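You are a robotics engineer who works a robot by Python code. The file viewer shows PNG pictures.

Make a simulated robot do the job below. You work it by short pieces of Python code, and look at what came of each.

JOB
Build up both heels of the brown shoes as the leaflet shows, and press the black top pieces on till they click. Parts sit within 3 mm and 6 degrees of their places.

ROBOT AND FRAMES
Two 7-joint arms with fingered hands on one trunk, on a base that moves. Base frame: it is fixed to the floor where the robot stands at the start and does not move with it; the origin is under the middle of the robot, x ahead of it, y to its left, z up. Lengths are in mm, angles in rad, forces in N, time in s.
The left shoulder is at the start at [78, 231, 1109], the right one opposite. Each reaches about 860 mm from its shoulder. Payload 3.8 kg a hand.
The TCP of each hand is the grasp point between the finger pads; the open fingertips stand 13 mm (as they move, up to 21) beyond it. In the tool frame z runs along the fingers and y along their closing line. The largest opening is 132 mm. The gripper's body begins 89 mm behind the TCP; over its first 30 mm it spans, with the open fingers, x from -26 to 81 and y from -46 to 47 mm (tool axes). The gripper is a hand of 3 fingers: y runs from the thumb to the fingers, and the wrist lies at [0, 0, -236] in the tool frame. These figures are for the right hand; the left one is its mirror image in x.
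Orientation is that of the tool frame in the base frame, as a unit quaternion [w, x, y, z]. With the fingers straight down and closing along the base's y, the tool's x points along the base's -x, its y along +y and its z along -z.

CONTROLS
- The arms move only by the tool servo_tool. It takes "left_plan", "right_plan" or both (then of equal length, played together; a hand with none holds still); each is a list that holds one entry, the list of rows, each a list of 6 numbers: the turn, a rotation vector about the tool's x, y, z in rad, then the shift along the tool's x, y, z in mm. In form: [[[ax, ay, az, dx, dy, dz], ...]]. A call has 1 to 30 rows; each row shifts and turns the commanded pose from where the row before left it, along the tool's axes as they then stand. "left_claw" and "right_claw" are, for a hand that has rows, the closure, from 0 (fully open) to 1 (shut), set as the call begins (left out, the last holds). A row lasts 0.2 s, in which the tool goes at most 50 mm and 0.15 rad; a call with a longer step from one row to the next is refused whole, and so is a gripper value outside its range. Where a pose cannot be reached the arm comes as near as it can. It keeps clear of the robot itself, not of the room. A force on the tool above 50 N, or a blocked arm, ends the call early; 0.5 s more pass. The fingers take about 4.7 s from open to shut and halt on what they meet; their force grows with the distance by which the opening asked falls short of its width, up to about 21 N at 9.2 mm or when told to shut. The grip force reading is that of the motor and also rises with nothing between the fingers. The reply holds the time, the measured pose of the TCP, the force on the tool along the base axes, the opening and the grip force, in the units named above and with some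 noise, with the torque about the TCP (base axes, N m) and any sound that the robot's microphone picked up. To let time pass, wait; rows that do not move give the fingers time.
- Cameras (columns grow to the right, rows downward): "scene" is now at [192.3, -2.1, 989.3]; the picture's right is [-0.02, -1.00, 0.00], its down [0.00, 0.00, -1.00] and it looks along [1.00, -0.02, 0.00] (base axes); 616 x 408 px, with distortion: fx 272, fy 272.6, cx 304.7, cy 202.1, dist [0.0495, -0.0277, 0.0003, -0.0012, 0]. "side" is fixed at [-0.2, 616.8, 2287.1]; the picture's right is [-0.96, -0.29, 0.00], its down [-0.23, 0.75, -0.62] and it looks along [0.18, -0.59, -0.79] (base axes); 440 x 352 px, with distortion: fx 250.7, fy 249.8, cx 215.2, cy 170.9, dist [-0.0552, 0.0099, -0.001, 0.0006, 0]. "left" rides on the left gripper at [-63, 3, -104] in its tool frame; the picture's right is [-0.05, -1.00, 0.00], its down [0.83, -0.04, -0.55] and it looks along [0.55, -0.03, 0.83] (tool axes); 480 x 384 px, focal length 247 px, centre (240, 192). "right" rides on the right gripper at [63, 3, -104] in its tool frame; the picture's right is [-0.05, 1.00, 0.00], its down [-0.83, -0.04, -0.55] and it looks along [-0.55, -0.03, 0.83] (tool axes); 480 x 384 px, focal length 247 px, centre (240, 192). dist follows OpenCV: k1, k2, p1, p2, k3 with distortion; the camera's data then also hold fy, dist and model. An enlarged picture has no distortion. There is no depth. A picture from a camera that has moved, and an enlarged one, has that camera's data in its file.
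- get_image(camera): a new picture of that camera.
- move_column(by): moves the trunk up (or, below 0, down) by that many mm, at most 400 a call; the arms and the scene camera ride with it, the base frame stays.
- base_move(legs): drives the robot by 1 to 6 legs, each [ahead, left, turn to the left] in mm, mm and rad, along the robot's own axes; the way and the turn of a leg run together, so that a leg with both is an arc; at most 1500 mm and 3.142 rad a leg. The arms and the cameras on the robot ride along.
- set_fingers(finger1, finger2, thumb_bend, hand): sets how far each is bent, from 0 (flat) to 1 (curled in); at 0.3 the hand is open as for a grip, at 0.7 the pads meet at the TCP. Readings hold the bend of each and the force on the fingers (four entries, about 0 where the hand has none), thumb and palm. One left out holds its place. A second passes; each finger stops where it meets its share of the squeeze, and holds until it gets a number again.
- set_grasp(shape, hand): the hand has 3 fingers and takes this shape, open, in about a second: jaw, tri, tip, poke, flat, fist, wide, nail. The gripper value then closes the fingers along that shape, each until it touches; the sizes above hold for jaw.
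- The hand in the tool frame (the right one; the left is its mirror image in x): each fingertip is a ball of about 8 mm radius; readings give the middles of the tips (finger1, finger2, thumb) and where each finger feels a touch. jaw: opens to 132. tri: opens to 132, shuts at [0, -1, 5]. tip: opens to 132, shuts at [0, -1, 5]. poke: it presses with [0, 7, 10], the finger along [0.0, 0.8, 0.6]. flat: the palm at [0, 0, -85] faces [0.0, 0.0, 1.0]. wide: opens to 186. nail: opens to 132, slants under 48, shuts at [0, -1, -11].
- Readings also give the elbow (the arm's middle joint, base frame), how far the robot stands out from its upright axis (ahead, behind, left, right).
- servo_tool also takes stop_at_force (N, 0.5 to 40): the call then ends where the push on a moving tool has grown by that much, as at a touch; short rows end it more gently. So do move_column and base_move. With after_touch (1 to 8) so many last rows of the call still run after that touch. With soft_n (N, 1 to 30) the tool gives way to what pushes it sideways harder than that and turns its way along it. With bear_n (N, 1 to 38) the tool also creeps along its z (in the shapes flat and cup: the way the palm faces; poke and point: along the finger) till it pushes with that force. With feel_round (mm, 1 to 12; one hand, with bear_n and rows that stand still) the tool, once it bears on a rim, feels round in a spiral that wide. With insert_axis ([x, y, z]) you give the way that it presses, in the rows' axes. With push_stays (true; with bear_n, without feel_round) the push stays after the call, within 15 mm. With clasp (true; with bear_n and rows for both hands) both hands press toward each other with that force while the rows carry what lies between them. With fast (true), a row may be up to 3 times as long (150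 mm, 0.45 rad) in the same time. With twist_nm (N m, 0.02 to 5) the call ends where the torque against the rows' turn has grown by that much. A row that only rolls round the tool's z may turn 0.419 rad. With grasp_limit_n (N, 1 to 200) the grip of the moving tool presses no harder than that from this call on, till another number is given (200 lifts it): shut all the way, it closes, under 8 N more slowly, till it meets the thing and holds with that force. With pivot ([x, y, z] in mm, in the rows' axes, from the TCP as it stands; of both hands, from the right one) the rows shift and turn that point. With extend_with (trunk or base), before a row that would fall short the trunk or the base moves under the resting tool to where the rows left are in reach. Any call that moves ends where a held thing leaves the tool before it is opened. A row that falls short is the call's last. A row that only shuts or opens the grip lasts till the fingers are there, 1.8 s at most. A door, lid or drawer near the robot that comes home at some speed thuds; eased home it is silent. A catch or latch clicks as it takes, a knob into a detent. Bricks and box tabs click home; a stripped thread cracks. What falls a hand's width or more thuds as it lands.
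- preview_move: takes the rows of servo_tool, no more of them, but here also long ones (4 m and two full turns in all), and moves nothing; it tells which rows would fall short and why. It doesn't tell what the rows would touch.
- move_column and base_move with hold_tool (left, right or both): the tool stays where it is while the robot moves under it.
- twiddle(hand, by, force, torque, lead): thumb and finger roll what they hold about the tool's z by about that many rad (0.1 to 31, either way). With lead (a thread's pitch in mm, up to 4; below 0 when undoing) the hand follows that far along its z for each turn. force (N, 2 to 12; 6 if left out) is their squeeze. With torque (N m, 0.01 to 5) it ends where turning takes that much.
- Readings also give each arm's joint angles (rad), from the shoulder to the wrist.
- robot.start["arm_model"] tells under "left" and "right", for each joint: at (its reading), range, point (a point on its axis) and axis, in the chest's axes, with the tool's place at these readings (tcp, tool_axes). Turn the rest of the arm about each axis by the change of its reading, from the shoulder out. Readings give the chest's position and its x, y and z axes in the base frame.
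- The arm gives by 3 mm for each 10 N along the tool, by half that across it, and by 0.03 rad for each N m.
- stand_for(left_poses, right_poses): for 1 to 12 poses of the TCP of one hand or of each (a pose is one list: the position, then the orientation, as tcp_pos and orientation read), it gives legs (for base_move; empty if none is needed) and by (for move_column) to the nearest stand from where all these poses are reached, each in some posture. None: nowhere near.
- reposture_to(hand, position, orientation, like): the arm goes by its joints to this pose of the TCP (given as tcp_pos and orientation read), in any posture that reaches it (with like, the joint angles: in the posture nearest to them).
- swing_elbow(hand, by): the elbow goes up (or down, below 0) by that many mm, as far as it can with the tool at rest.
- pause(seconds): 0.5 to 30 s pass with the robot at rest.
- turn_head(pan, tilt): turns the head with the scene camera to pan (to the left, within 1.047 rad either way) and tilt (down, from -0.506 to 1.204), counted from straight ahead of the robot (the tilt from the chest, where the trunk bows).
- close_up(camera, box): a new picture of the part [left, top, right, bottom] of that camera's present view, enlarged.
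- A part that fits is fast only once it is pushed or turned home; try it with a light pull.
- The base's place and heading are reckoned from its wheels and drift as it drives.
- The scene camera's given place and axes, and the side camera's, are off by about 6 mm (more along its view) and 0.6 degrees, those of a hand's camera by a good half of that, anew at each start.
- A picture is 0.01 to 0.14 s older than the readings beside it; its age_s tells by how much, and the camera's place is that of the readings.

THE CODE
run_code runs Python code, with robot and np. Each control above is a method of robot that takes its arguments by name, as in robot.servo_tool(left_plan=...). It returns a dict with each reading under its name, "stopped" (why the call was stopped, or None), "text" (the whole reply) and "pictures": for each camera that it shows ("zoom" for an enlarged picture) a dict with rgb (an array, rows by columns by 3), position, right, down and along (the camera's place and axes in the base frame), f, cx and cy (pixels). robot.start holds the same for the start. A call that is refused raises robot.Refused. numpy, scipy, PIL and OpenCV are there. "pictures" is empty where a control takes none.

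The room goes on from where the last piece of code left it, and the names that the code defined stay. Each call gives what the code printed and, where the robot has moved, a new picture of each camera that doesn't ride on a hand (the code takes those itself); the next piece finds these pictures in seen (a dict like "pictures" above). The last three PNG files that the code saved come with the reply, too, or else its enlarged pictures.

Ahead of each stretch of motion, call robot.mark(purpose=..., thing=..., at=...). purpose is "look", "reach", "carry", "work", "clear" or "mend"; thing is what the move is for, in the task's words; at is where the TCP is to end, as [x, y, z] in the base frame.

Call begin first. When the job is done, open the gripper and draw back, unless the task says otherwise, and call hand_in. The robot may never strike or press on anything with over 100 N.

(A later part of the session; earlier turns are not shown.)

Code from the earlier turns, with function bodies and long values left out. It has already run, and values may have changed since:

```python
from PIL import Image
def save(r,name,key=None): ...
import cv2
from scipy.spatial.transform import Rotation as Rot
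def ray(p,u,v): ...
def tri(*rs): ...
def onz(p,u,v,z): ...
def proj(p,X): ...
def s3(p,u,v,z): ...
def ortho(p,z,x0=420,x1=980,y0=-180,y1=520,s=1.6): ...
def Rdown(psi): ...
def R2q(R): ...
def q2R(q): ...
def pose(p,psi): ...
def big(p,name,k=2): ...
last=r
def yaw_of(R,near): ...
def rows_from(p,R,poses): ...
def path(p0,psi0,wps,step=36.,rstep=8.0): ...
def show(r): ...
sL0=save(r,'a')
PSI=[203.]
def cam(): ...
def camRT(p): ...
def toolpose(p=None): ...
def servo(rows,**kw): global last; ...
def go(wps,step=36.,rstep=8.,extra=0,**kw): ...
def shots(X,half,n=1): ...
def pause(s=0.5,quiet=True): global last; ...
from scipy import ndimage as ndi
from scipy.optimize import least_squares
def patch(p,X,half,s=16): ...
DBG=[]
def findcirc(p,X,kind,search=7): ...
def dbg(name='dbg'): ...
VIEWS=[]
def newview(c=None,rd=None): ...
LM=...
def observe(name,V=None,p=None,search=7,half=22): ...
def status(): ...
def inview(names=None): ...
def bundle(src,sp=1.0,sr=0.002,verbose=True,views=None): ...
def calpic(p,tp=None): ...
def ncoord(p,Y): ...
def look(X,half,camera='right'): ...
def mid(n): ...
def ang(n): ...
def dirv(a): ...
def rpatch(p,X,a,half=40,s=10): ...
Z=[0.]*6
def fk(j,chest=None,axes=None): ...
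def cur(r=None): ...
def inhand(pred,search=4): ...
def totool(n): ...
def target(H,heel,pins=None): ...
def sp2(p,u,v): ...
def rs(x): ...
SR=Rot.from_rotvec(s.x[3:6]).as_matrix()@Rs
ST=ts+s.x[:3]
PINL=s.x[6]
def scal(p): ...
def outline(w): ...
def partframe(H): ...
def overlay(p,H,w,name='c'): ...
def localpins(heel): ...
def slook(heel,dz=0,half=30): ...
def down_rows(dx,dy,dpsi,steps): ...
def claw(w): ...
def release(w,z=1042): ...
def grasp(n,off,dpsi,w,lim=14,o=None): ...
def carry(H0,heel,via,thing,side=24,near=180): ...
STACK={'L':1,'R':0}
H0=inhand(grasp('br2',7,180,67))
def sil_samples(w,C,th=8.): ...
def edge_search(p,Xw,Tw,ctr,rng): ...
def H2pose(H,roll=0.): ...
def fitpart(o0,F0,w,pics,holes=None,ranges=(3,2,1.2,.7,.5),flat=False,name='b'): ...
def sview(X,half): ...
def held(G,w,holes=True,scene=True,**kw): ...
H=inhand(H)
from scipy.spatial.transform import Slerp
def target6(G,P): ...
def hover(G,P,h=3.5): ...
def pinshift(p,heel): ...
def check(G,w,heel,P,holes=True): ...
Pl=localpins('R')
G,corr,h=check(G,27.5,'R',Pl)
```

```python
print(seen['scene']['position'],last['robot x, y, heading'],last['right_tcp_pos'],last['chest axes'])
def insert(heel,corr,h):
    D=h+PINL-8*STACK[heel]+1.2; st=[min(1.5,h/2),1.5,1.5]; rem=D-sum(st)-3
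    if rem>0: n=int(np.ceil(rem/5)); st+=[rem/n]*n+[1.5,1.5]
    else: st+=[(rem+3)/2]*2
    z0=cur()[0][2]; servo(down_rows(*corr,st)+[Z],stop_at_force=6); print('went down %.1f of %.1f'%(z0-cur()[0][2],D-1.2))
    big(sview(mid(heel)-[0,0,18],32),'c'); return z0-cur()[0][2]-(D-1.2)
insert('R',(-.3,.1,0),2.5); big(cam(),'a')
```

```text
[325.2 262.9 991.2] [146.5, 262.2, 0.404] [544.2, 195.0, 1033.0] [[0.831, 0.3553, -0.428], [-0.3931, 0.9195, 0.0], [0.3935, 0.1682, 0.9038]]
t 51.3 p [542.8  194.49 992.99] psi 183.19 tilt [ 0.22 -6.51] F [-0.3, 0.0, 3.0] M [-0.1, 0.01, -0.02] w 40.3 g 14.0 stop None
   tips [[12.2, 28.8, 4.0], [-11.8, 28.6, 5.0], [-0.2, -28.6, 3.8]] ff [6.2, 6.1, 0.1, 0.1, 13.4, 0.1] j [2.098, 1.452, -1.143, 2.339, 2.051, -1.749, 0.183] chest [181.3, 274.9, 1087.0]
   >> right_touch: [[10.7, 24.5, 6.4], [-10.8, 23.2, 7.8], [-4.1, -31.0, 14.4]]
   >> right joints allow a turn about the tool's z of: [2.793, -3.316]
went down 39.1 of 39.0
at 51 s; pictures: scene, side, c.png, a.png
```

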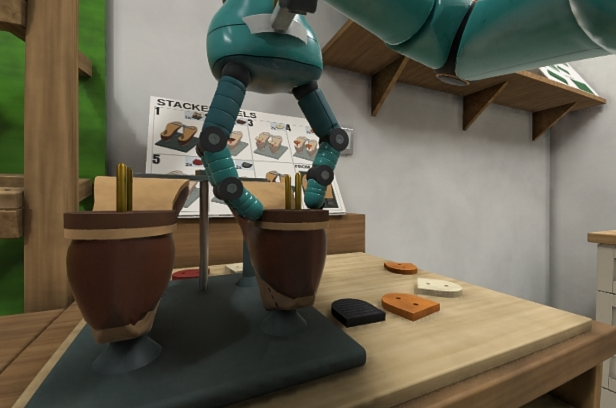

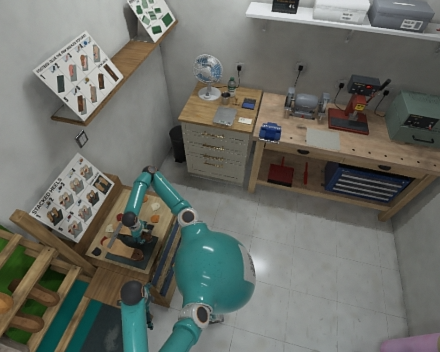

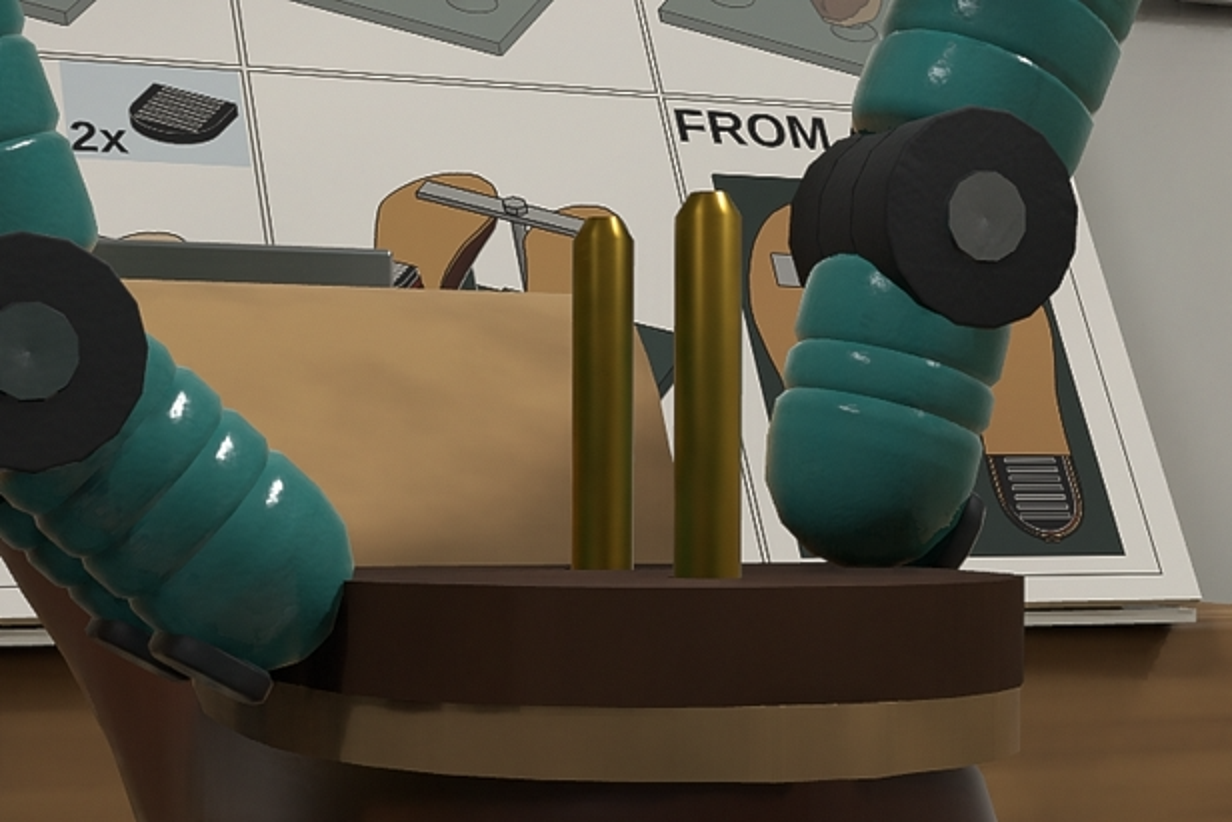

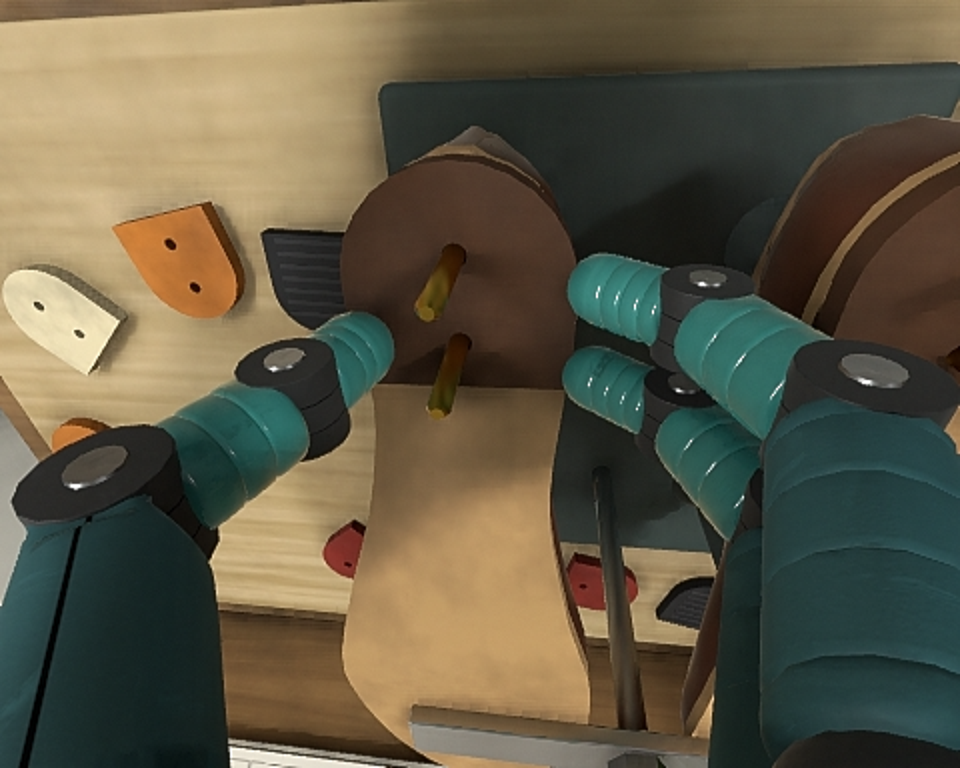

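```python
A0=Rot.from_matrix(np.array([[0.8299,0.3547,-0.4305],[-0.3931,0.9195,0.0],[0.3959,0.1693,0.9026]]).T).as_matrix()
OFF=A0.T@(np.array([325.0,262.8,990.1])-np.array([182.6,276.1,1085.8])); SP0=np.array([324.9,262.8,989.3]); SR0=camRT(sL0)[0]
def stamp(r):
    if 'chest' not in r:
        s=robot.get_image(camera='scene')['pictures']['scene']; r['sc']=camRT(s); r['chest']=s['position']-np.array(r['chest axes']).T@OFF
    return r
def cur(r=None):
    r=stamp(r or last); return fk(r['right_joint angles'],r['chest'],r['chest axes'])
def scal(p):
    Rn,tn=stamp(last)['sc']; R=Rn@SR0.T@SR
    q=dict(p); q.update(position=ST+tn-SP0,right=R[:,0],down=R[:,1],along=R[:,2],cx=p['cx']-.5,cy=p['cy']-.5); return q
STACK['R']=1
newview(); observe('R',search=3); DBG.clear()
CMD=[None]
def release(w,z=1042,thing='heel lift'):
    p,R=cur(); ps=yaw_of(R,PSI[0]); p=p-[0,0,.3*max(0,last['right_force'][2])]
    robot.mark(purpose='clear',thing=thing,at=[float(p[0]),float(p[1]),z])
    n=int(np.ceil((z-p[2])/18)); sl=Slerp([0,1],Rot.from_matrix([R,Rdown(ps)]))
    poses=[(np.r_[p[:2],p[2]+(z-p[2])*i/n],sl(i/n).as_matrix()) for i in range(1,n+1)]
    servo([Z]+rows_from(p,R,poses),right_claw=claw(w)); CMD[0]=poses[-1]
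def reach(n,off,dpsi,near,via,thing,z=908,**kw):
    g=mid(n)+off*dirv(ang(n)); a=ang(n)+dpsi; a+=360*round((near-a)/360)
    robot.mark(purpose='reach',thing=thing,at=[float(g[0]),float(g[1]),886])
    p,R=CMD[0] or cur(); CMD[0]=None
    rows=rows_from(p,R,path(p,yaw_of(R,PSI[0]),via(g,a)+[(g[0],g[1],z,a)]))+[Z]*2
    tx=robot.preview_move(right_plan=[rows])['text']; assert tx.startswith('every'),tx
    servo(rows,**kw); print('aim',g,a)
release(68,thing='second brown heel lift')
reach('cr1',7,180,225,lambda g,a:[(565,100,1040,198),(g[0]-3,g[1]+12,950,a-2)],'cream heel lift')
newview(); observe('cr1'); dbg(); big(cam(),'a')
```

```text
R0 [ 524.6   189.99 1013.79] score 0.78 r 1.30 | R1 [ 546.3   190.86 1013.78] score 0.81 r 1.30 | sp 21.72 ang 2.29
t 53.4 p [ 544.24  195.54 1041.24] psi 183.15 tilt [-0.02  0.03] F [0.1, -0.3, -0.1] M [0.02, 0.0, -0.02] w 68.7 g 0.1 stop None
   tips [[11.8, 41.8, 5.0], [-12.1, 42.3, 4.7], [0.3, -44.5, 4.7]] ff [0.1, 0.0, 0.0, 0.1, 0.1, 0.0] j [2.149, 1.536, -1.044, 2.285, 2.159, -1.758, 0.112] chest [181.4, 274.8, 1086.9]
   >> right joints allow a turn about the tool's z of: [2.967, -3.142]
t 55.9 p [611.07 -39.13 908.69] psi 225.57 tilt [-0.16  0.03] F [-0.1, 0.0, -0.1] M [0.0, 0.0, 0.0] w 68.7 g 0.0 stop None
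   tips [[11.8, 41.8, 5.0], [-12.1, 42.3, 4.7], [0.3, -44.5, 4.7]] ff [0.1, 0.1, 0.1, 0.0, 0.0, 0.1] j [1.866, 2.281, -1.51, 2.251, 1.831, -1.391, -1.597] chest [182.7, 275.9, 1086.2]
   >> right_mean force: [0.26, 0.02, -0.3]
   >> right joints allow a turn about the tool's z of: [4.538, -1.396]
aim [612.48 -37.79 880.55] 225.42807684615653
cr10 [599.2  -50.66 880.55] score 0.90 r 2.80 | cr11 [614.57 -35.1  880.56] score 0.90 r 2.80 | sp 21.87 ang 45.38
at 56 s; pictures: scene, side, dbg.png, a.png
```

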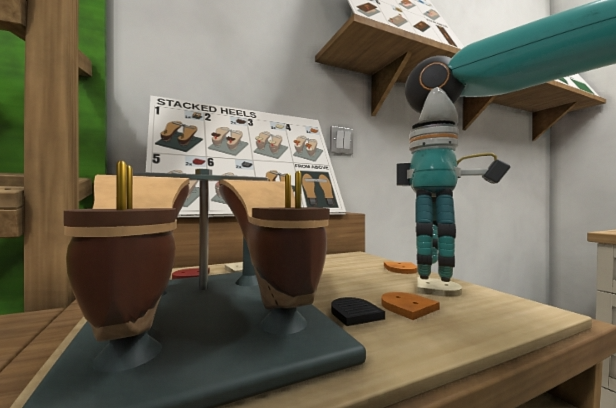

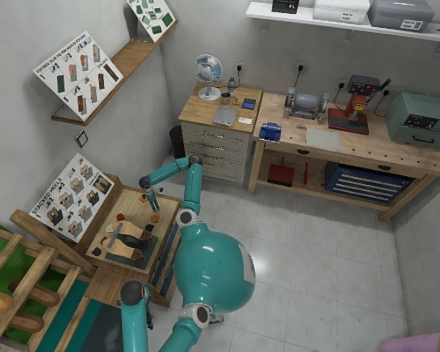

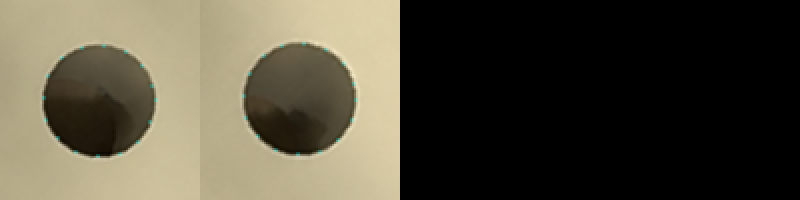

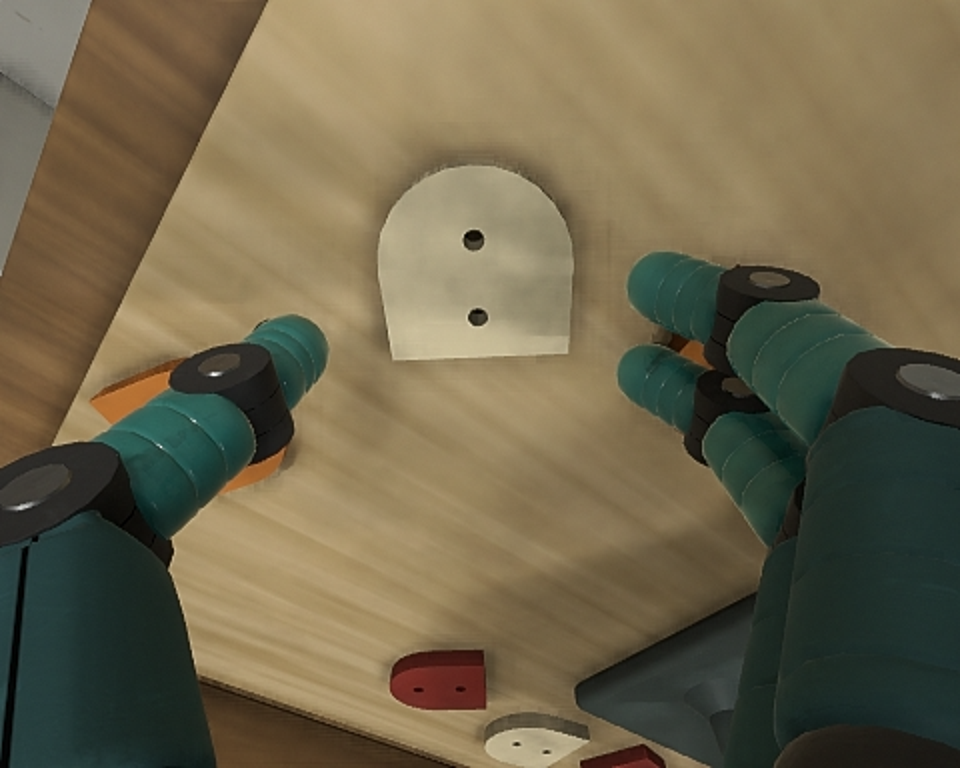

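```python
def grasp(n,off,dpsi,lim=7,o=None,roll=-0.8,bear=3):
    if o is None: o=observe(n,V={'obs':{}}); DBG.clear()
    d=o[1]-o[0]; f=np.degrees(np.arctan2(d[1],d[0])); assert abs(np.linalg.norm(d)-22)<.6
    g=(o[0]+o[1])/2+off*dirv(f); p,R=cur(); S=Rdown(f+dpsi)@Rot.from_euler('x',roll,degrees=True).as_matrix()
    assert np.linalg.norm((g-p)[:2])<6
    n1=max(2,int(np.ceil((p[2]-889)/5))); poses=[]
    for i in range(1,n1+1):
        k=min(1,i/2); poses.append((np.r_[p[:2]+k*(g-p)[:2],p[2]+(889-p[2])*i/n1],S))
    poses+=[(np.r_[g[:2],z],S) for z in (887.5,886,884.5,883,881.5)]
    servo(rows_from(p,R,poses),stop_at_force=2.5)
    assert cur()[0][2]<888.5
    servo([Z]*5,right_claw=1.0,grasp_limit_n=lim,bear_n=bear)
    if last['right_finger forces'][4]<.6*lim*.85: servo([Z]*3,bear_n=bear)
    assert last['right_finger forces'][4]>2.5
    t,R=cur(); return np.array([R.T@(x-t) for x in o])
def guess(H0):
    tips=np.array(last['right_fingertips']); H=H0.copy(); H[:,2]=8.5; H=inhand(H,6)
    tc=last.get('right_touch'); roll=0
    try: roll=np.degrees(np.arctan2((tc[0][2]+tc[1][2])/2-tc[2][2],54))
    except Exception as e: print(tc)
    return H2pose(H,roll)
observe('red1',search=9); observe('cr2',search=10); dbg()
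H0=inhand(grasp('cr1',7,180))
carry(H0,'R',[(606,0,985,215),(592,100,1045,192)],'cream heel lift')
newview(); observe('R'); DBG.clear(); G=held(guess(H0),26.1); big(cam(),'a')
```

```text
red10 [797.91  90.   878.7 ] score 0.80 r 2.91 | red11 [782.15 105.74 878.7 ] score 0.78 r 2.80 | sp 22.26 ang 135.04
cr20 [810.49 176.44 878.7 ] score 0.88 r 2.80 | cr21 [806.01 198.37 878.7 ] score 0.88 r 2.91 | sp 22.38 ang 101.54
cr10 [599.21 -50.66 880.55] score 0.90 r 2.80 | cr11 [614.57 -35.1  880.56] score 0.90 r 2.80 | sp 21.87 ang 45.38
t 58.2 p [613.01 -36.93 885.  ] psi 225.14 tilt [-0.36  0.58] F [0.1, 0.0, 0.5] M [-0.04, -0.02, 0.0] w 68.8 g 0.0 stop stopped in row 9 (right hand): the force on the tool changed by as much as was asked; the commanded pose now lies on the row's line, as far along as the tool got
   tips [[11.8, 41.8, 5.0], [-12.1, 42.3, 4.7], [0.3, -44.5, 4.7]] ff [0.2, 0.0, 0.1, 0.0, 0.3, 0.1] j [1.827, 2.258, -1.56, 2.253, 1.796, -1.307, -1.585] chest [182.7, 275.9, 1086.2]
   >> right_touch: [-, -, [1.9, -48.7, 13.0]]
   >> right joints allow a turn about the tool's z of: [4.538, -1.396]
   >> stopped in row 9 (right hand): the force on the tool changed by as much as was asked; the commanded pose now lies on the row's line, as far along as the tool got
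t 60.6 p [612.36 -36.99 884.89] psi 225.13 tilt [-0.36  0.59] F [1.5, -0.6, 2.3] M [0.0, -0.02, -0.05] w 48.0 g 7.1 stop None
   tips [[11.6, 30.0, 5.0], [-12.0, 29.8, 5.3], [0.0, -35.5, 4.2]] ff [3.1, 4.1, 0.0, 0.1, 7.2, 0.0] j [1.826, 2.26, -1.56, 2.255, 1.796, -1.306, -1.585] chest [182.7, 276.0, 1086.2]
   >> right_mean force: [0.9, -0.45, 2.83]
   >> right_touch: [[11.3, 23.8, 6.9], [-10.7, 25.7, 8.4], [0.0, -28.5, 6.5]]
   >> right joints allow a turn about the tool's z of: [4.538, -1.396]
in hand [19.72 -1.38  4.95] [-2.27 -2.02  5.01] scores 0.90 0.90  at fixed depth [19.96 -1.35  4.29] [-1.89 -1.98  4.34]
t 61.7 p [612.07 -34.13 918.6 ] psi 224.14 tilt [ 0.02 -0.09] F [0.1, 0.1, 0.5] M [-0.01, -0.01, 0.01] w 26.7 g 0.1 stop stopped in row 4 (right hand): the held thing left the tool; the commanded pose is now the measured one
   tips [[11.5, 21.1, 5.1], [-12.1, 19.4, 5.0], [0.5, -23.4, 3.7]] ff [0.0, 0.0, 0.0, 0.0, 0.0, 0.0] j [1.854, 2.274, -1.461, 2.251, 1.852, -1.414, -1.557] chest [182.7, 276.0, 1086.2]
   >> right joints allow a turn about the tool's z of: [4.538, -1.396]
   >> stopped in row 4 (right hand): the held thing left the tool; the commanded pose is now the measured one
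code15:29: RuntimeWarning: invalid value encountered in scalar divide
  di=np.clip(.5*(S[j,i-1]-S[j,i+1])/(S[j,i-1]-2*S[j,i]+S[j,i+1]),-1,1); dj=np.clip(.5*(S[j-1,i]-S[j+1,i])/(S[j-1,i]-2*S[j,i]+S[j+1,i]),-1,1)
Traceback (most recent call last):
  File "code37", line 26, in <module>
    newview(); observe('R'); DBG.clear(); G=held(guess(H0),26.1); big(cam(),'a')
               ~~~~~~~^^^^^
  File "code15", line 55, in observe
    Y,s,r=findcirc(p,LM[name+i],'pin' if name in 'LR' else 'hole',search)
          ~~~~~~~~^^^^^^^^^^^^^^^^^^^^^^^^^^^^^^^^^^^^^^^^^^^^^^^^^^^^^^^
  File "code15", line 34, in findcirc
    for t in np.arange(0,6.28,.4): cv2.circle(d,(int(round(i+r*np.cos(t))),int(round(j+r*np.sin(t)))),0,(0,255,255))
                                                     ~~~~~^^^^^^^^^^^^^^^
ValueError: cannot convert float NaN to integer
at 62 s; pictures: scene, side, dbg.png
```

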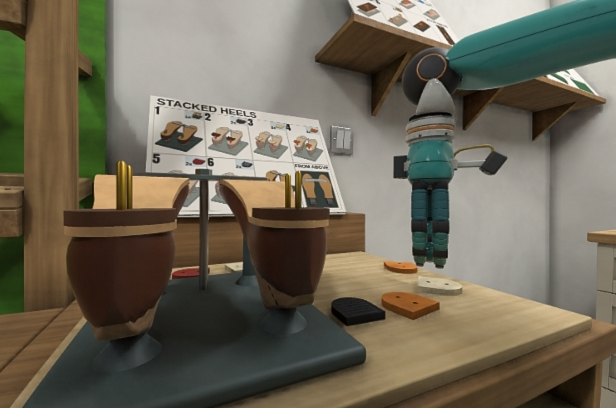

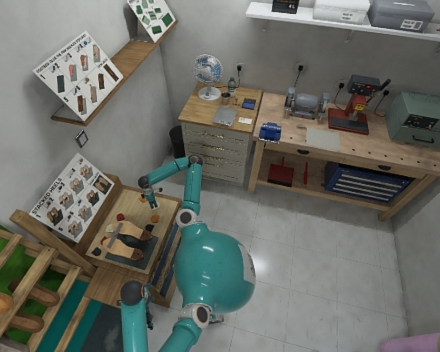

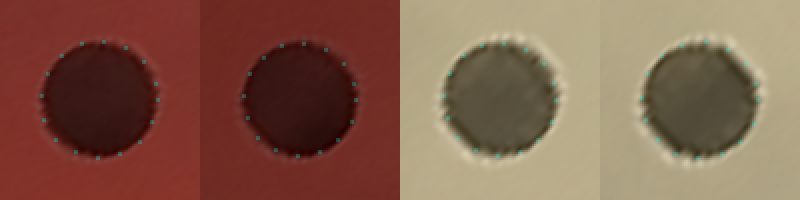

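```python
VIEWS.pop(); DBG.clear()
o=observe('cr1',V={'obs':{}}); DBG.clear()
def touchdown(o,off,dpsi,w=None,roll=-0.5,ztop=880.5):
    d=o[1]-o[0]; f=np.degrees(np.arctan2(d[1],d[0])); assert abs(np.linalg.norm(d)-22)<.6
    p,R=cur(); S=Rdown(f+dpsi)@Rot.from_euler('x',roll,degrees=True).as_matrix(); g=(o[0]+o[1])/2+off*dirv(f)+1.2*S[:,1]
    assert np.linalg.norm((g-p)[:2])<8
    z1=ztop+14; n1=max(3,int(np.ceil((p[2]-z1)/5))); poses=[]
    for i in range(1,n1+1):
        k=min(1,i/3); poses.append((np.r_[p[:2]+k*(g-p)[:2],p[2]+(z1-p[2])*i/n1],S))
    poses+=[(np.r_[g[:2],z1-1.5*i],S) for i in range(1,7)]
    servo(rows_from(p,R,poses),stop_at_force=2.5,**({} if w is None else dict(right_claw=claw(w))))
    t,R=cur(); return np.array([R.T@(x-t) for x in o])
robot.mark(purpose='mend',thing='cream heel lift',at=[613,-38,891])
H0=touchdown(o,7,180,41)
H0=inhand(H0); big(look(cur()[0]-[0,0,10],36),'a'); big(sview(cur()[0]-[0,0,8],25),'c')
```

```text
cr10 [601.61 -53.99 880.55] score 0.90 r 2.80 | cr11 [617.43 -38.88 880.56] score 0.89 r 2.80 | sp 21.89 ang 43.68
t 65.0 p [613.23 -39.93 890.46] psi 223.63 tilt [-0.55  0.06] F [0.8, 0.1, 1.4] M [-0.03, -0.03, 0.0] w 40.4 g 0.2 stop stopped in row 10 (right hand): the force on the tool changed by as much as was asked; the commanded pose now lies on the row's line, as far along as the tool got
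   tips [[12.1, 28.8, 6.6], [-11.6, 28.7, 5.7], [-0.9, -30.5, 4.2]] ff [0.1, 0.1, 0.0, 0.0, 1.4, 0.1] j [1.803, 2.262, -1.524, 2.246, 1.81, -1.323, -1.567] chest [182.7, 276.0, 1086.2]
   >> right_touch: [-, -, [-0.2, -28.0, 11.6]]
   >> right joints allow a turn about the tool's z of: [4.538, -1.396]
   >> stopped in row 10 (right hand): the force on the tool changed by as much as was asked; the commanded pose now lies on the row's line, as far along as the tool got
in hand [18.22 -1.64 11.  ] [-3.78 -1.63 10.86] scores 0.89 0.89  at fixed depth [18.57 -1.58 10.01] [-3.23 -1.57  9.87]
at 65 s; pictures: scene, side, a.png, c.png
```

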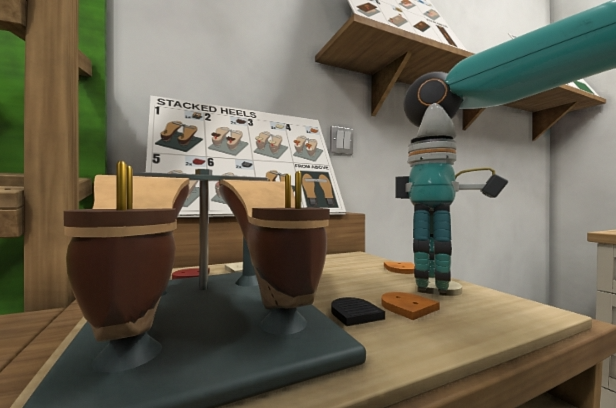

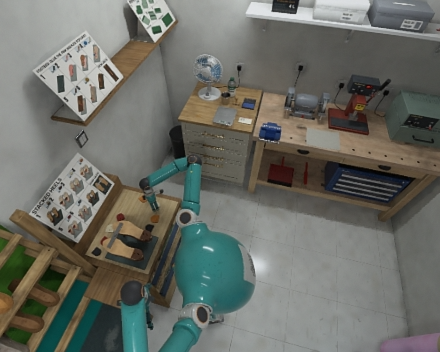

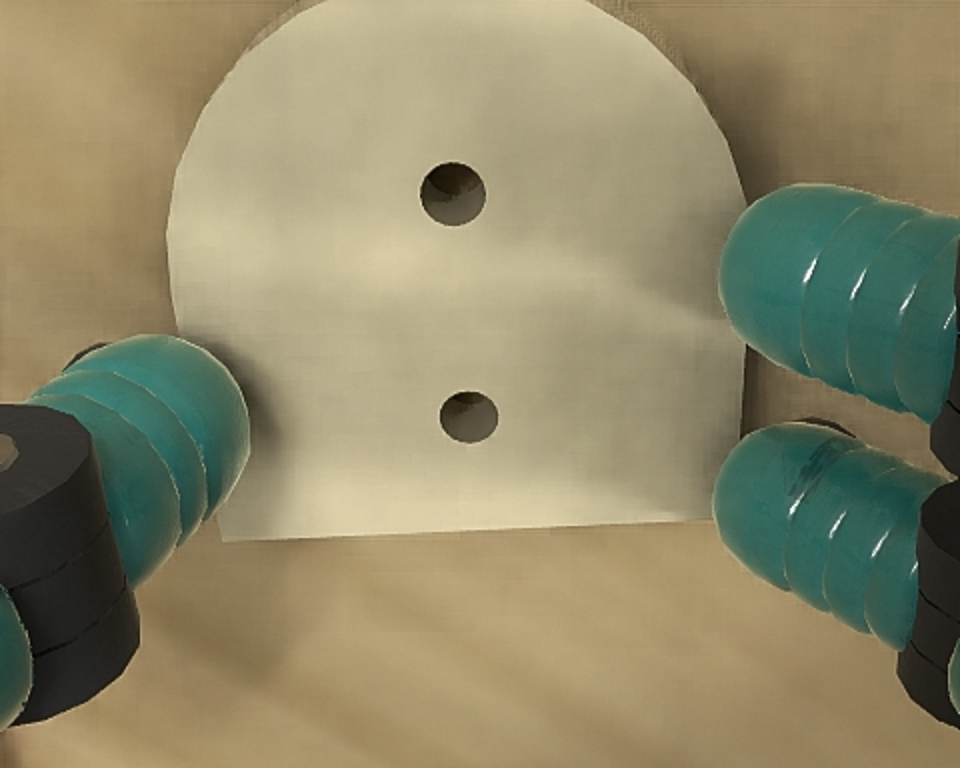

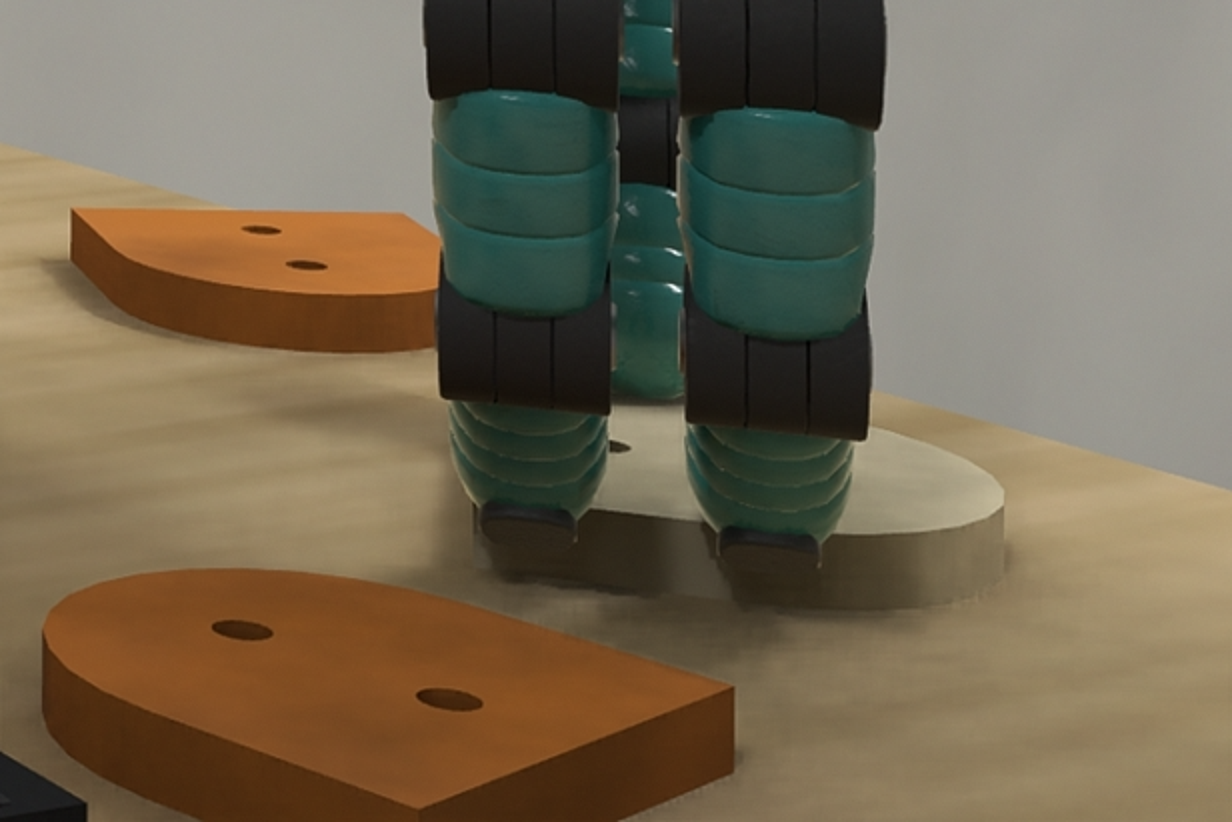

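```python
def shut(lim=14,bear=3):
    servo([Z]*5,right_claw=1.0,grasp_limit_n=lim,bear_n=bear)
    if last['right_gripper_force']<lim*.85: servo([Z]*3,bear_n=bear)
shut(); H0=inhand(H0); big(look(cur()[0]-[0,0,10],36),'a'); big(sview(cur()[0]-[0,0,8],25),'c')
```

```text
t 66.7 p [613.69 -40.46 891.91] psi 223.62 tilt [-0.44  0.16] F [0.7, 0.7, 2.2] M [0.03, 0.01, -0.02] w 31.8 g 14.0 stop None
   tips [[11.9, 23.9, 5.2], [-12.1, 24.1, 5.1], [-0.1, -25.8, 4.1]] ff [7.8, 8.5, 0.0, 0.0, 14.0, 0.1] j [1.805, 2.265, -1.522, 2.244, 1.813, -1.325, -1.571] chest [182.6, 276.0, 1086.2]
   >> right_mean force: [0.06, 0.52, 2.62]
   >> right_touch: [[8.6, 23.5, 14.2], [-10.0, 24.2, 14.2], [-1.0, -27.3, 14.0]]
   >> right joints allow a turn about the tool's z of: [4.538, -1.396]
in hand [18.33 -2.36 12.21] [-3.67 -2.33 12.07] scores 0.89 0.89  at fixed depth [18.75 -2.29 11.  ] [-3.01 -2.26 10.86]
at 67 s; pictures: scene, side, a.png, c.png
```

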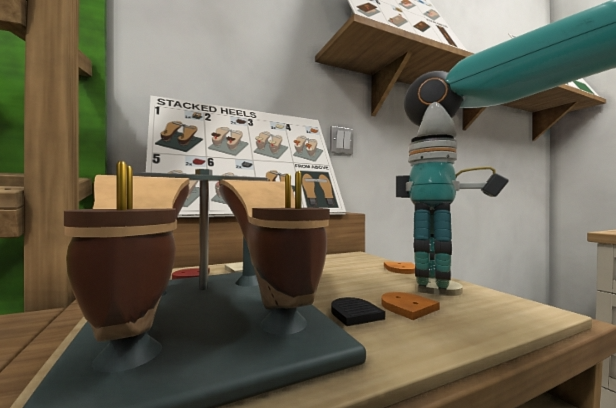

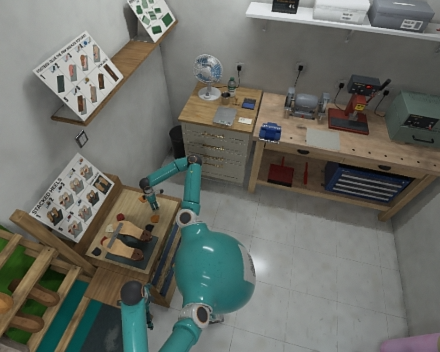

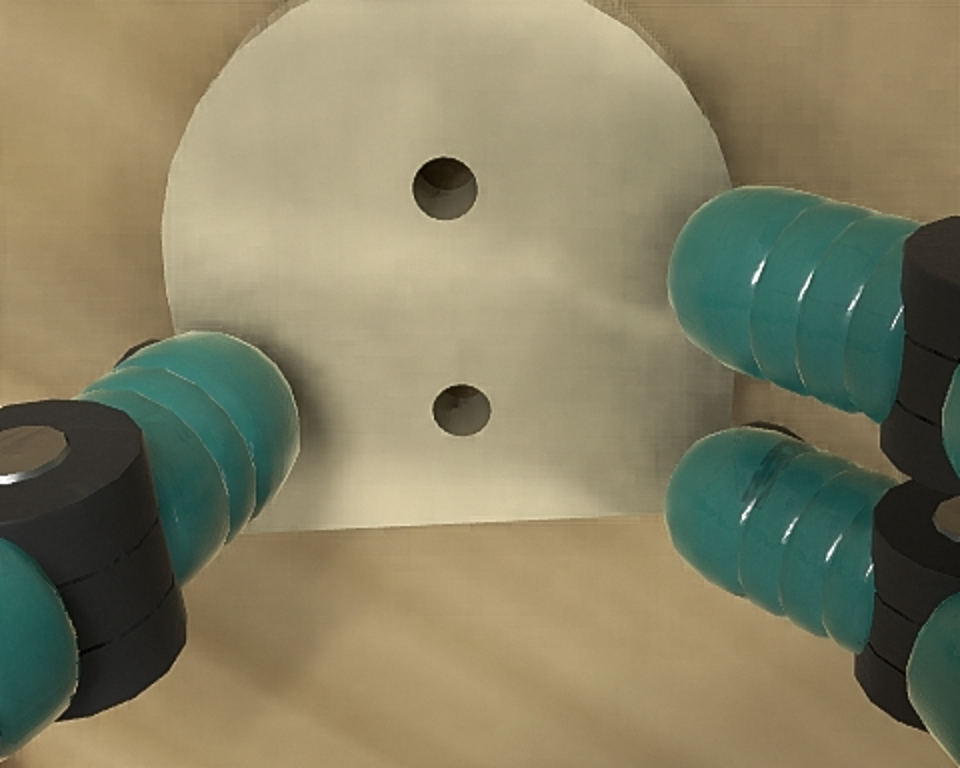

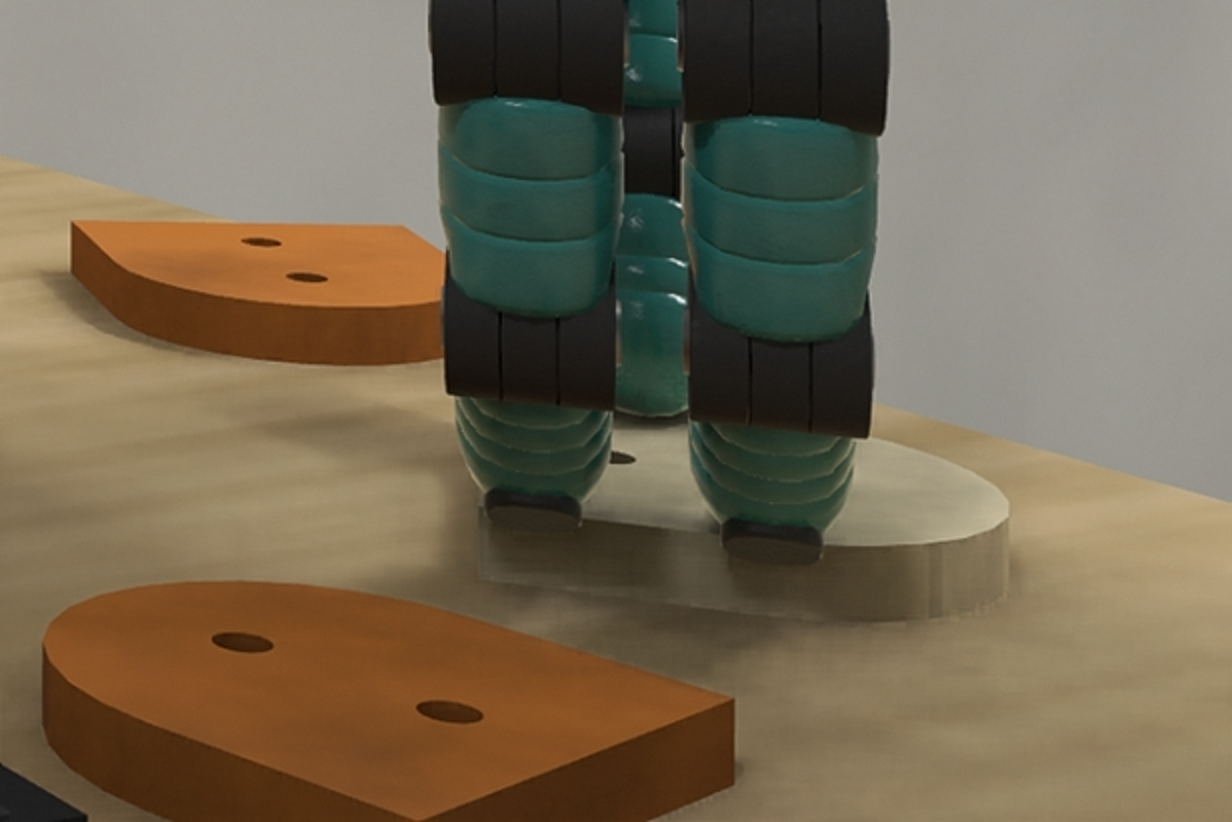

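```python
def carry(H0,heel,via,thing,side=24,near=180,test=None):
    t,a=target(H0,heel); a+=360*round((near-a)/360)
    robot.mark(purpose='carry',thing=thing,at=[float(t[0]),float(t[1]),float(t[2]-PINL+8*STACK[heel])])
    p,R=cur(); ps=yaw_of(R,PSI[0]); e=t+Rdown(a)@np.array(side if np.ndim(side) else [-36,-side,0])+[0,0,11]
    poses=[(p+[0,0,z],R) for z in (3,9,18)]+path(p+[0,0,18],ps,list(via)+[(e[0],e[1],e[2],a)])
    rows=rows_from(p,R,poses)+[Z]*2
    tx=robot.preview_move(right_plan=[rows[:30]])['text']; assert tx.startswith('every'),tx
    if test or len(rows)>30:
        servo(rows[:3]); rows=rows[3:]; assert not last['stopped']
        if test: test()
    servo(rows); assert not last['stopped']
def same():
    H=inhand(H0); assert np.abs(H-H0).max()<1.2
carry(H0,'R',[(606,0,985,215),(592,100,1045,192)],'cream heel lift',test=same)
newview(); observe('R'); DBG.clear(); G=held(H2pose(inhand(H0)),26.1); big(cam(),'a')
```

```text
t 67.8 p [612.48 -40.83 908.12] psi 223.61 tilt [-0.57  0.1 ] F [-0.5, 0.0, -0.9] M [0.0, 0.0, 0.0] w 31.8 g 13.6 stop None
   tips [[11.9, 23.9, 5.2], [-12.1, 24.1, 5.1], [-0.1, -25.8, 4.1]] ff [7.5, 8.2, 0.0, 0.0, 13.7, 0.1] j [1.817, 2.278, -1.477, 2.238, 1.847, -1.377, -1.578] chest [182.8, 275.9, 1086.2]
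   >> right_touch: [[8.2, 24.1, 13.8], [-10.3, 23.8, 14.3], [-1.6, -28.4, 14.2]]
   >> right joints allow a turn about the tool's z of: [4.538, -1.396]
in hand [18.28 -2.37 12.36] [-3.72 -2.33 12.21] scores 0.89 0.87  at fixed depth [18.33 -2.36 12.21] [-3.64 -2.32 12.07]
t 70.3 p [ 580.94  169.19 1044.69] psi 182.24 tilt [0.17 0.19] F [-0.7, 0.4, 0.4] M [0.03, -0.02, -0.01] w 31.8 g 13.9 stop None
   tips [[11.9, 23.9, 5.2], [-12.1, 24.1, 5.1], [-0.1, -25.8, 4.1]] ff [7.1, 8.1, 0.1, 0.0, 13.5, 0.0] j [2.08, 1.623, -1.018, 2.203, 2.114, -1.803, -0.044] chest [182.9, 276.1, 1086.0]
   >> right_mean force: [-0.38, 0.4, 0.37]
   >> right_touch: [[9.6, 23.7, 13.7], [-10.5, 24.2, 14.3], [-0.7, -27.2, 14.3]]
   >> right joints allow a turn about the tool's z of: [3.142, -2.967]
R0 [ 524.48  189.29 1013.79] score 0.68 r 1.35 | R1 [ 546.28  190.17 1013.78] score 0.75 r 1.30 | sp 21.82 ang 2.32
in hand [18.34 -2.36 12.25] [-3.66 -2.33 12.1 ] scores 0.87 0.87  at fixed depth [18.35 -2.35 12.21] [-3.64 -2.32 12.07]
 fit 0 113 median 0.01 inliers 0.96; fit 1 137 median 0.01 inliers 0.88; scene shift [ 0.22 -0.05  0.48]
held: origin [ 7.51 -2.31 11.77] x axis [-1.0, 0.001, -0.004] tilt deg [0.25 0.44]
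at 70 s; pictures: scene, side, b.png, a.png
```

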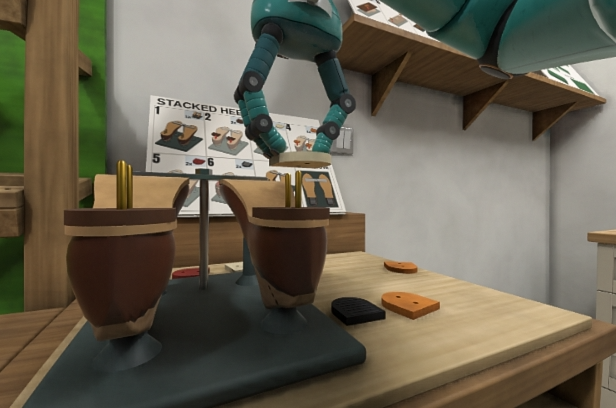

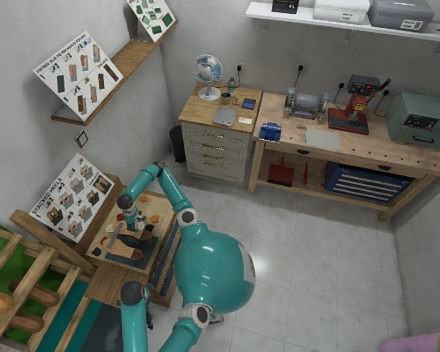

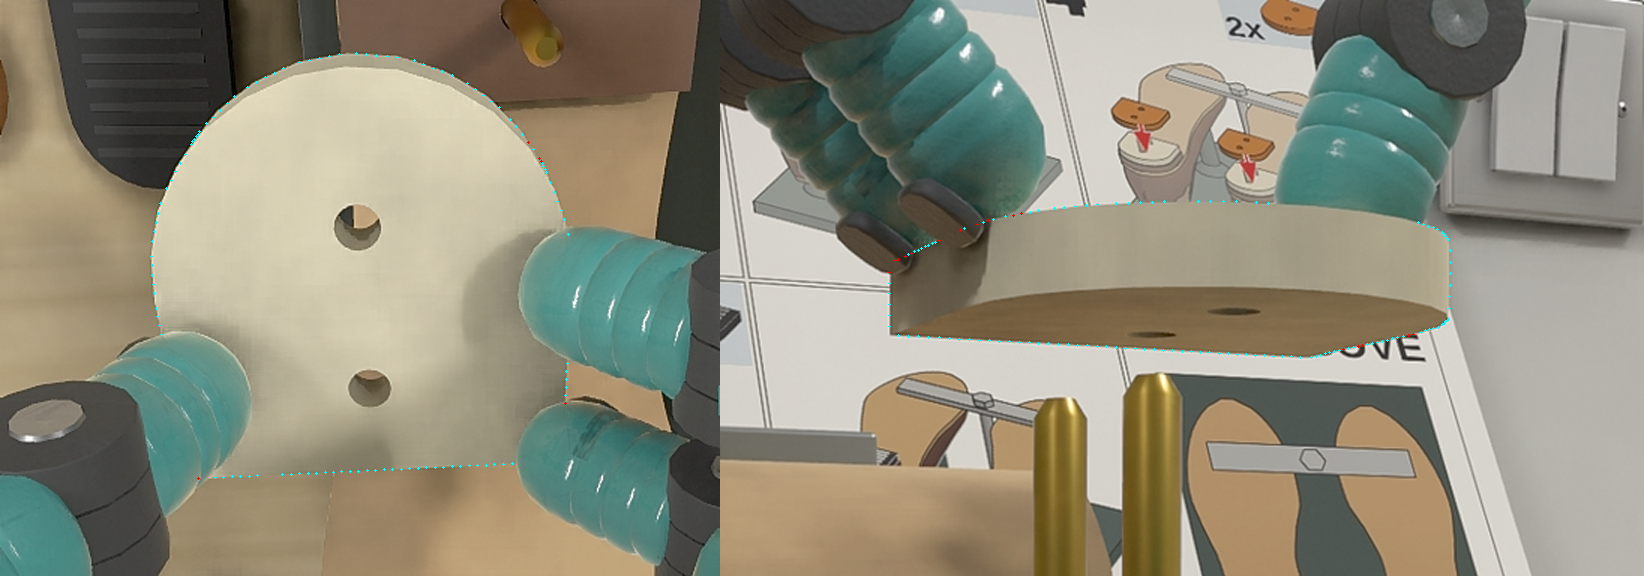

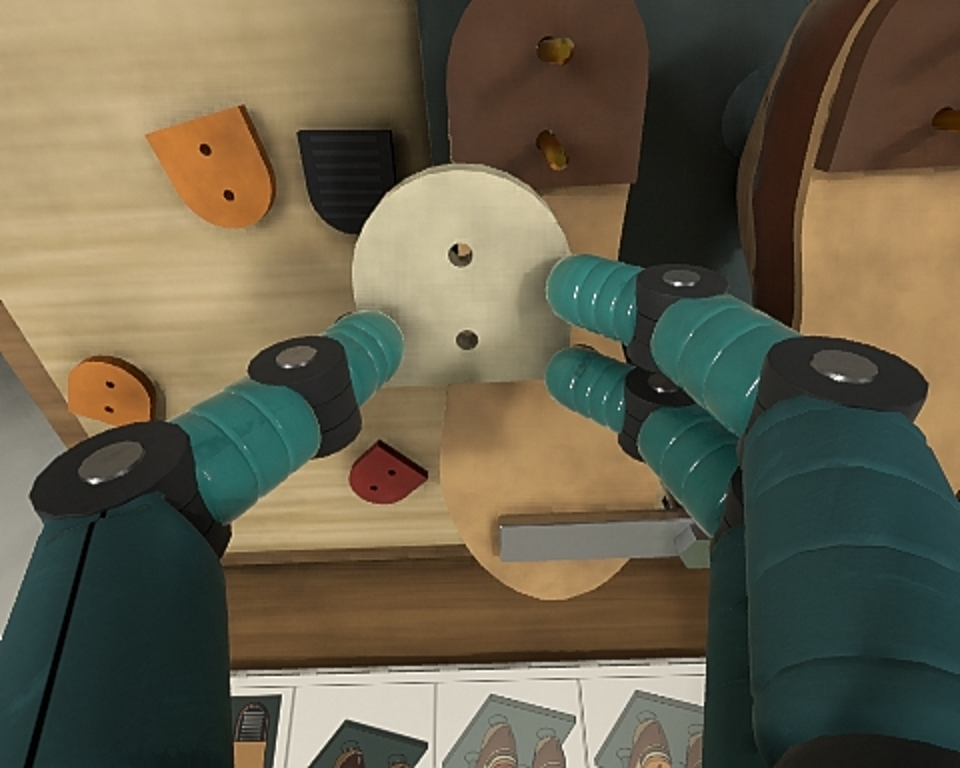

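```python
def place(G,w,heel):
    Pl=localpins(heel); hover(G,Pl); G,corr,h=check(G,w,heel,Pl); print(np.array(corr),h)
    assert np.hypot(*corr[:2])<1.8 and abs(corr[2])<1 and 1<h<6
    e=insert(heel,corr,h); big(cam(),'a'); return e
e=place(G,26.1,'R')
```

```text
R0 [ 524.48  189.28 1013.79] score 0.67 r 1.35 | R1 [ 546.27  190.17 1013.78] score 0.74 r 1.30 | sp 21.81 ang 2.32
local pins - map [-0.93  0.2  -1.1 ]
t 71.8 p [ 542.81  192.9  1035.48] psi 182.05 tilt [-0.21  0.55] F [0.0, 0.4, 1.1] M [-0.01, -0.01, -0.02] w 31.8 g 14.5 stop None
   tips [[11.9, 23.9, 5.2], [-12.1, 24.1, 5.1], [-0.1, -25.8, 4.1]] ff [7.2, 8.2, 0.0, 0.0, 13.6, 0.0] j [2.105, 1.55, -1.002, 2.302, 2.155, -1.752, 0.131] chest [182.9, 276.0, 1086.0]
   >> right_mean force: [0.33, -0.05, -0.89]
   >> right_touch: [[9.7, 24.0, 14.6], [-10.1, 25.2, 15.5], [-1.0, -27.2, 13.9]]
   >> right joints allow a turn about the tool's z of: [2.967, -3.316]
 fit 0 116 median 0.01 inliers 0.98; fit 1 134 median 0.04 inliers 0.84; scene shift [ 0.02 -0.33 -0.31]
held: origin [ 7.52 -2.31 11.72] x axis [-1.0, 0.001, -0.003] tilt deg [0.15 0.58]
 fit 0 135 median 0.03 inliers 0.84; scene shift [0. 0. 0.]
by joints: move [ 0.15 -0.54 -3.08] across -0.46 along 0.32 turn 0.20 tilt [0.04 0.03]
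by head camera: across 0.02 along 1.14 z -1.69 turn -0.16 (pin shift 0.02) tilt [0.03 0.01]
[ 0.31 -0.09  0.2 ] 3.079829244949792
t 74.8 p [ 542.53  193.19 1004.86] psi 182.20 tilt [-0.2   0.49] F [0.5, -1.3, 0.8] M [0.02, -0.01, 0.01] w 31.8 g 13.6 stop stopped in row 12 (right hand): the force on the tool changed by as much as was asked; the commanded pose now lies on the row's line, as far along as the tool got
   tips [[11.9, 23.9, 5.2], [-12.1, 24.1, 5.1], [-0.1, -25.8, 4.1]] ff [7.4, 8.4, 0.1, 0.1, 13.8, 0.0] j [2.035, 1.559, -1.021, 2.36, 2.087, -1.688, 0.134] chest [182.8, 275.9, 1085.9]
   >> right_touch: [[8.8, 24.2, 14.0], [-10.9, 23.7, 14.4], [-0.7, -27.3, 14.4]]
   >> right joints allow a turn about the tool's z of: [2.967, -3.316]
   >> stopped in row 12 (right hand): the force on the tool changed by as much as was asked; the commanded pose now lies on the row's line, as far along as the tool got
went down 30.6 of 31.6
at 75 s; pictures: scene, side, b.png, c.png, a.png
```

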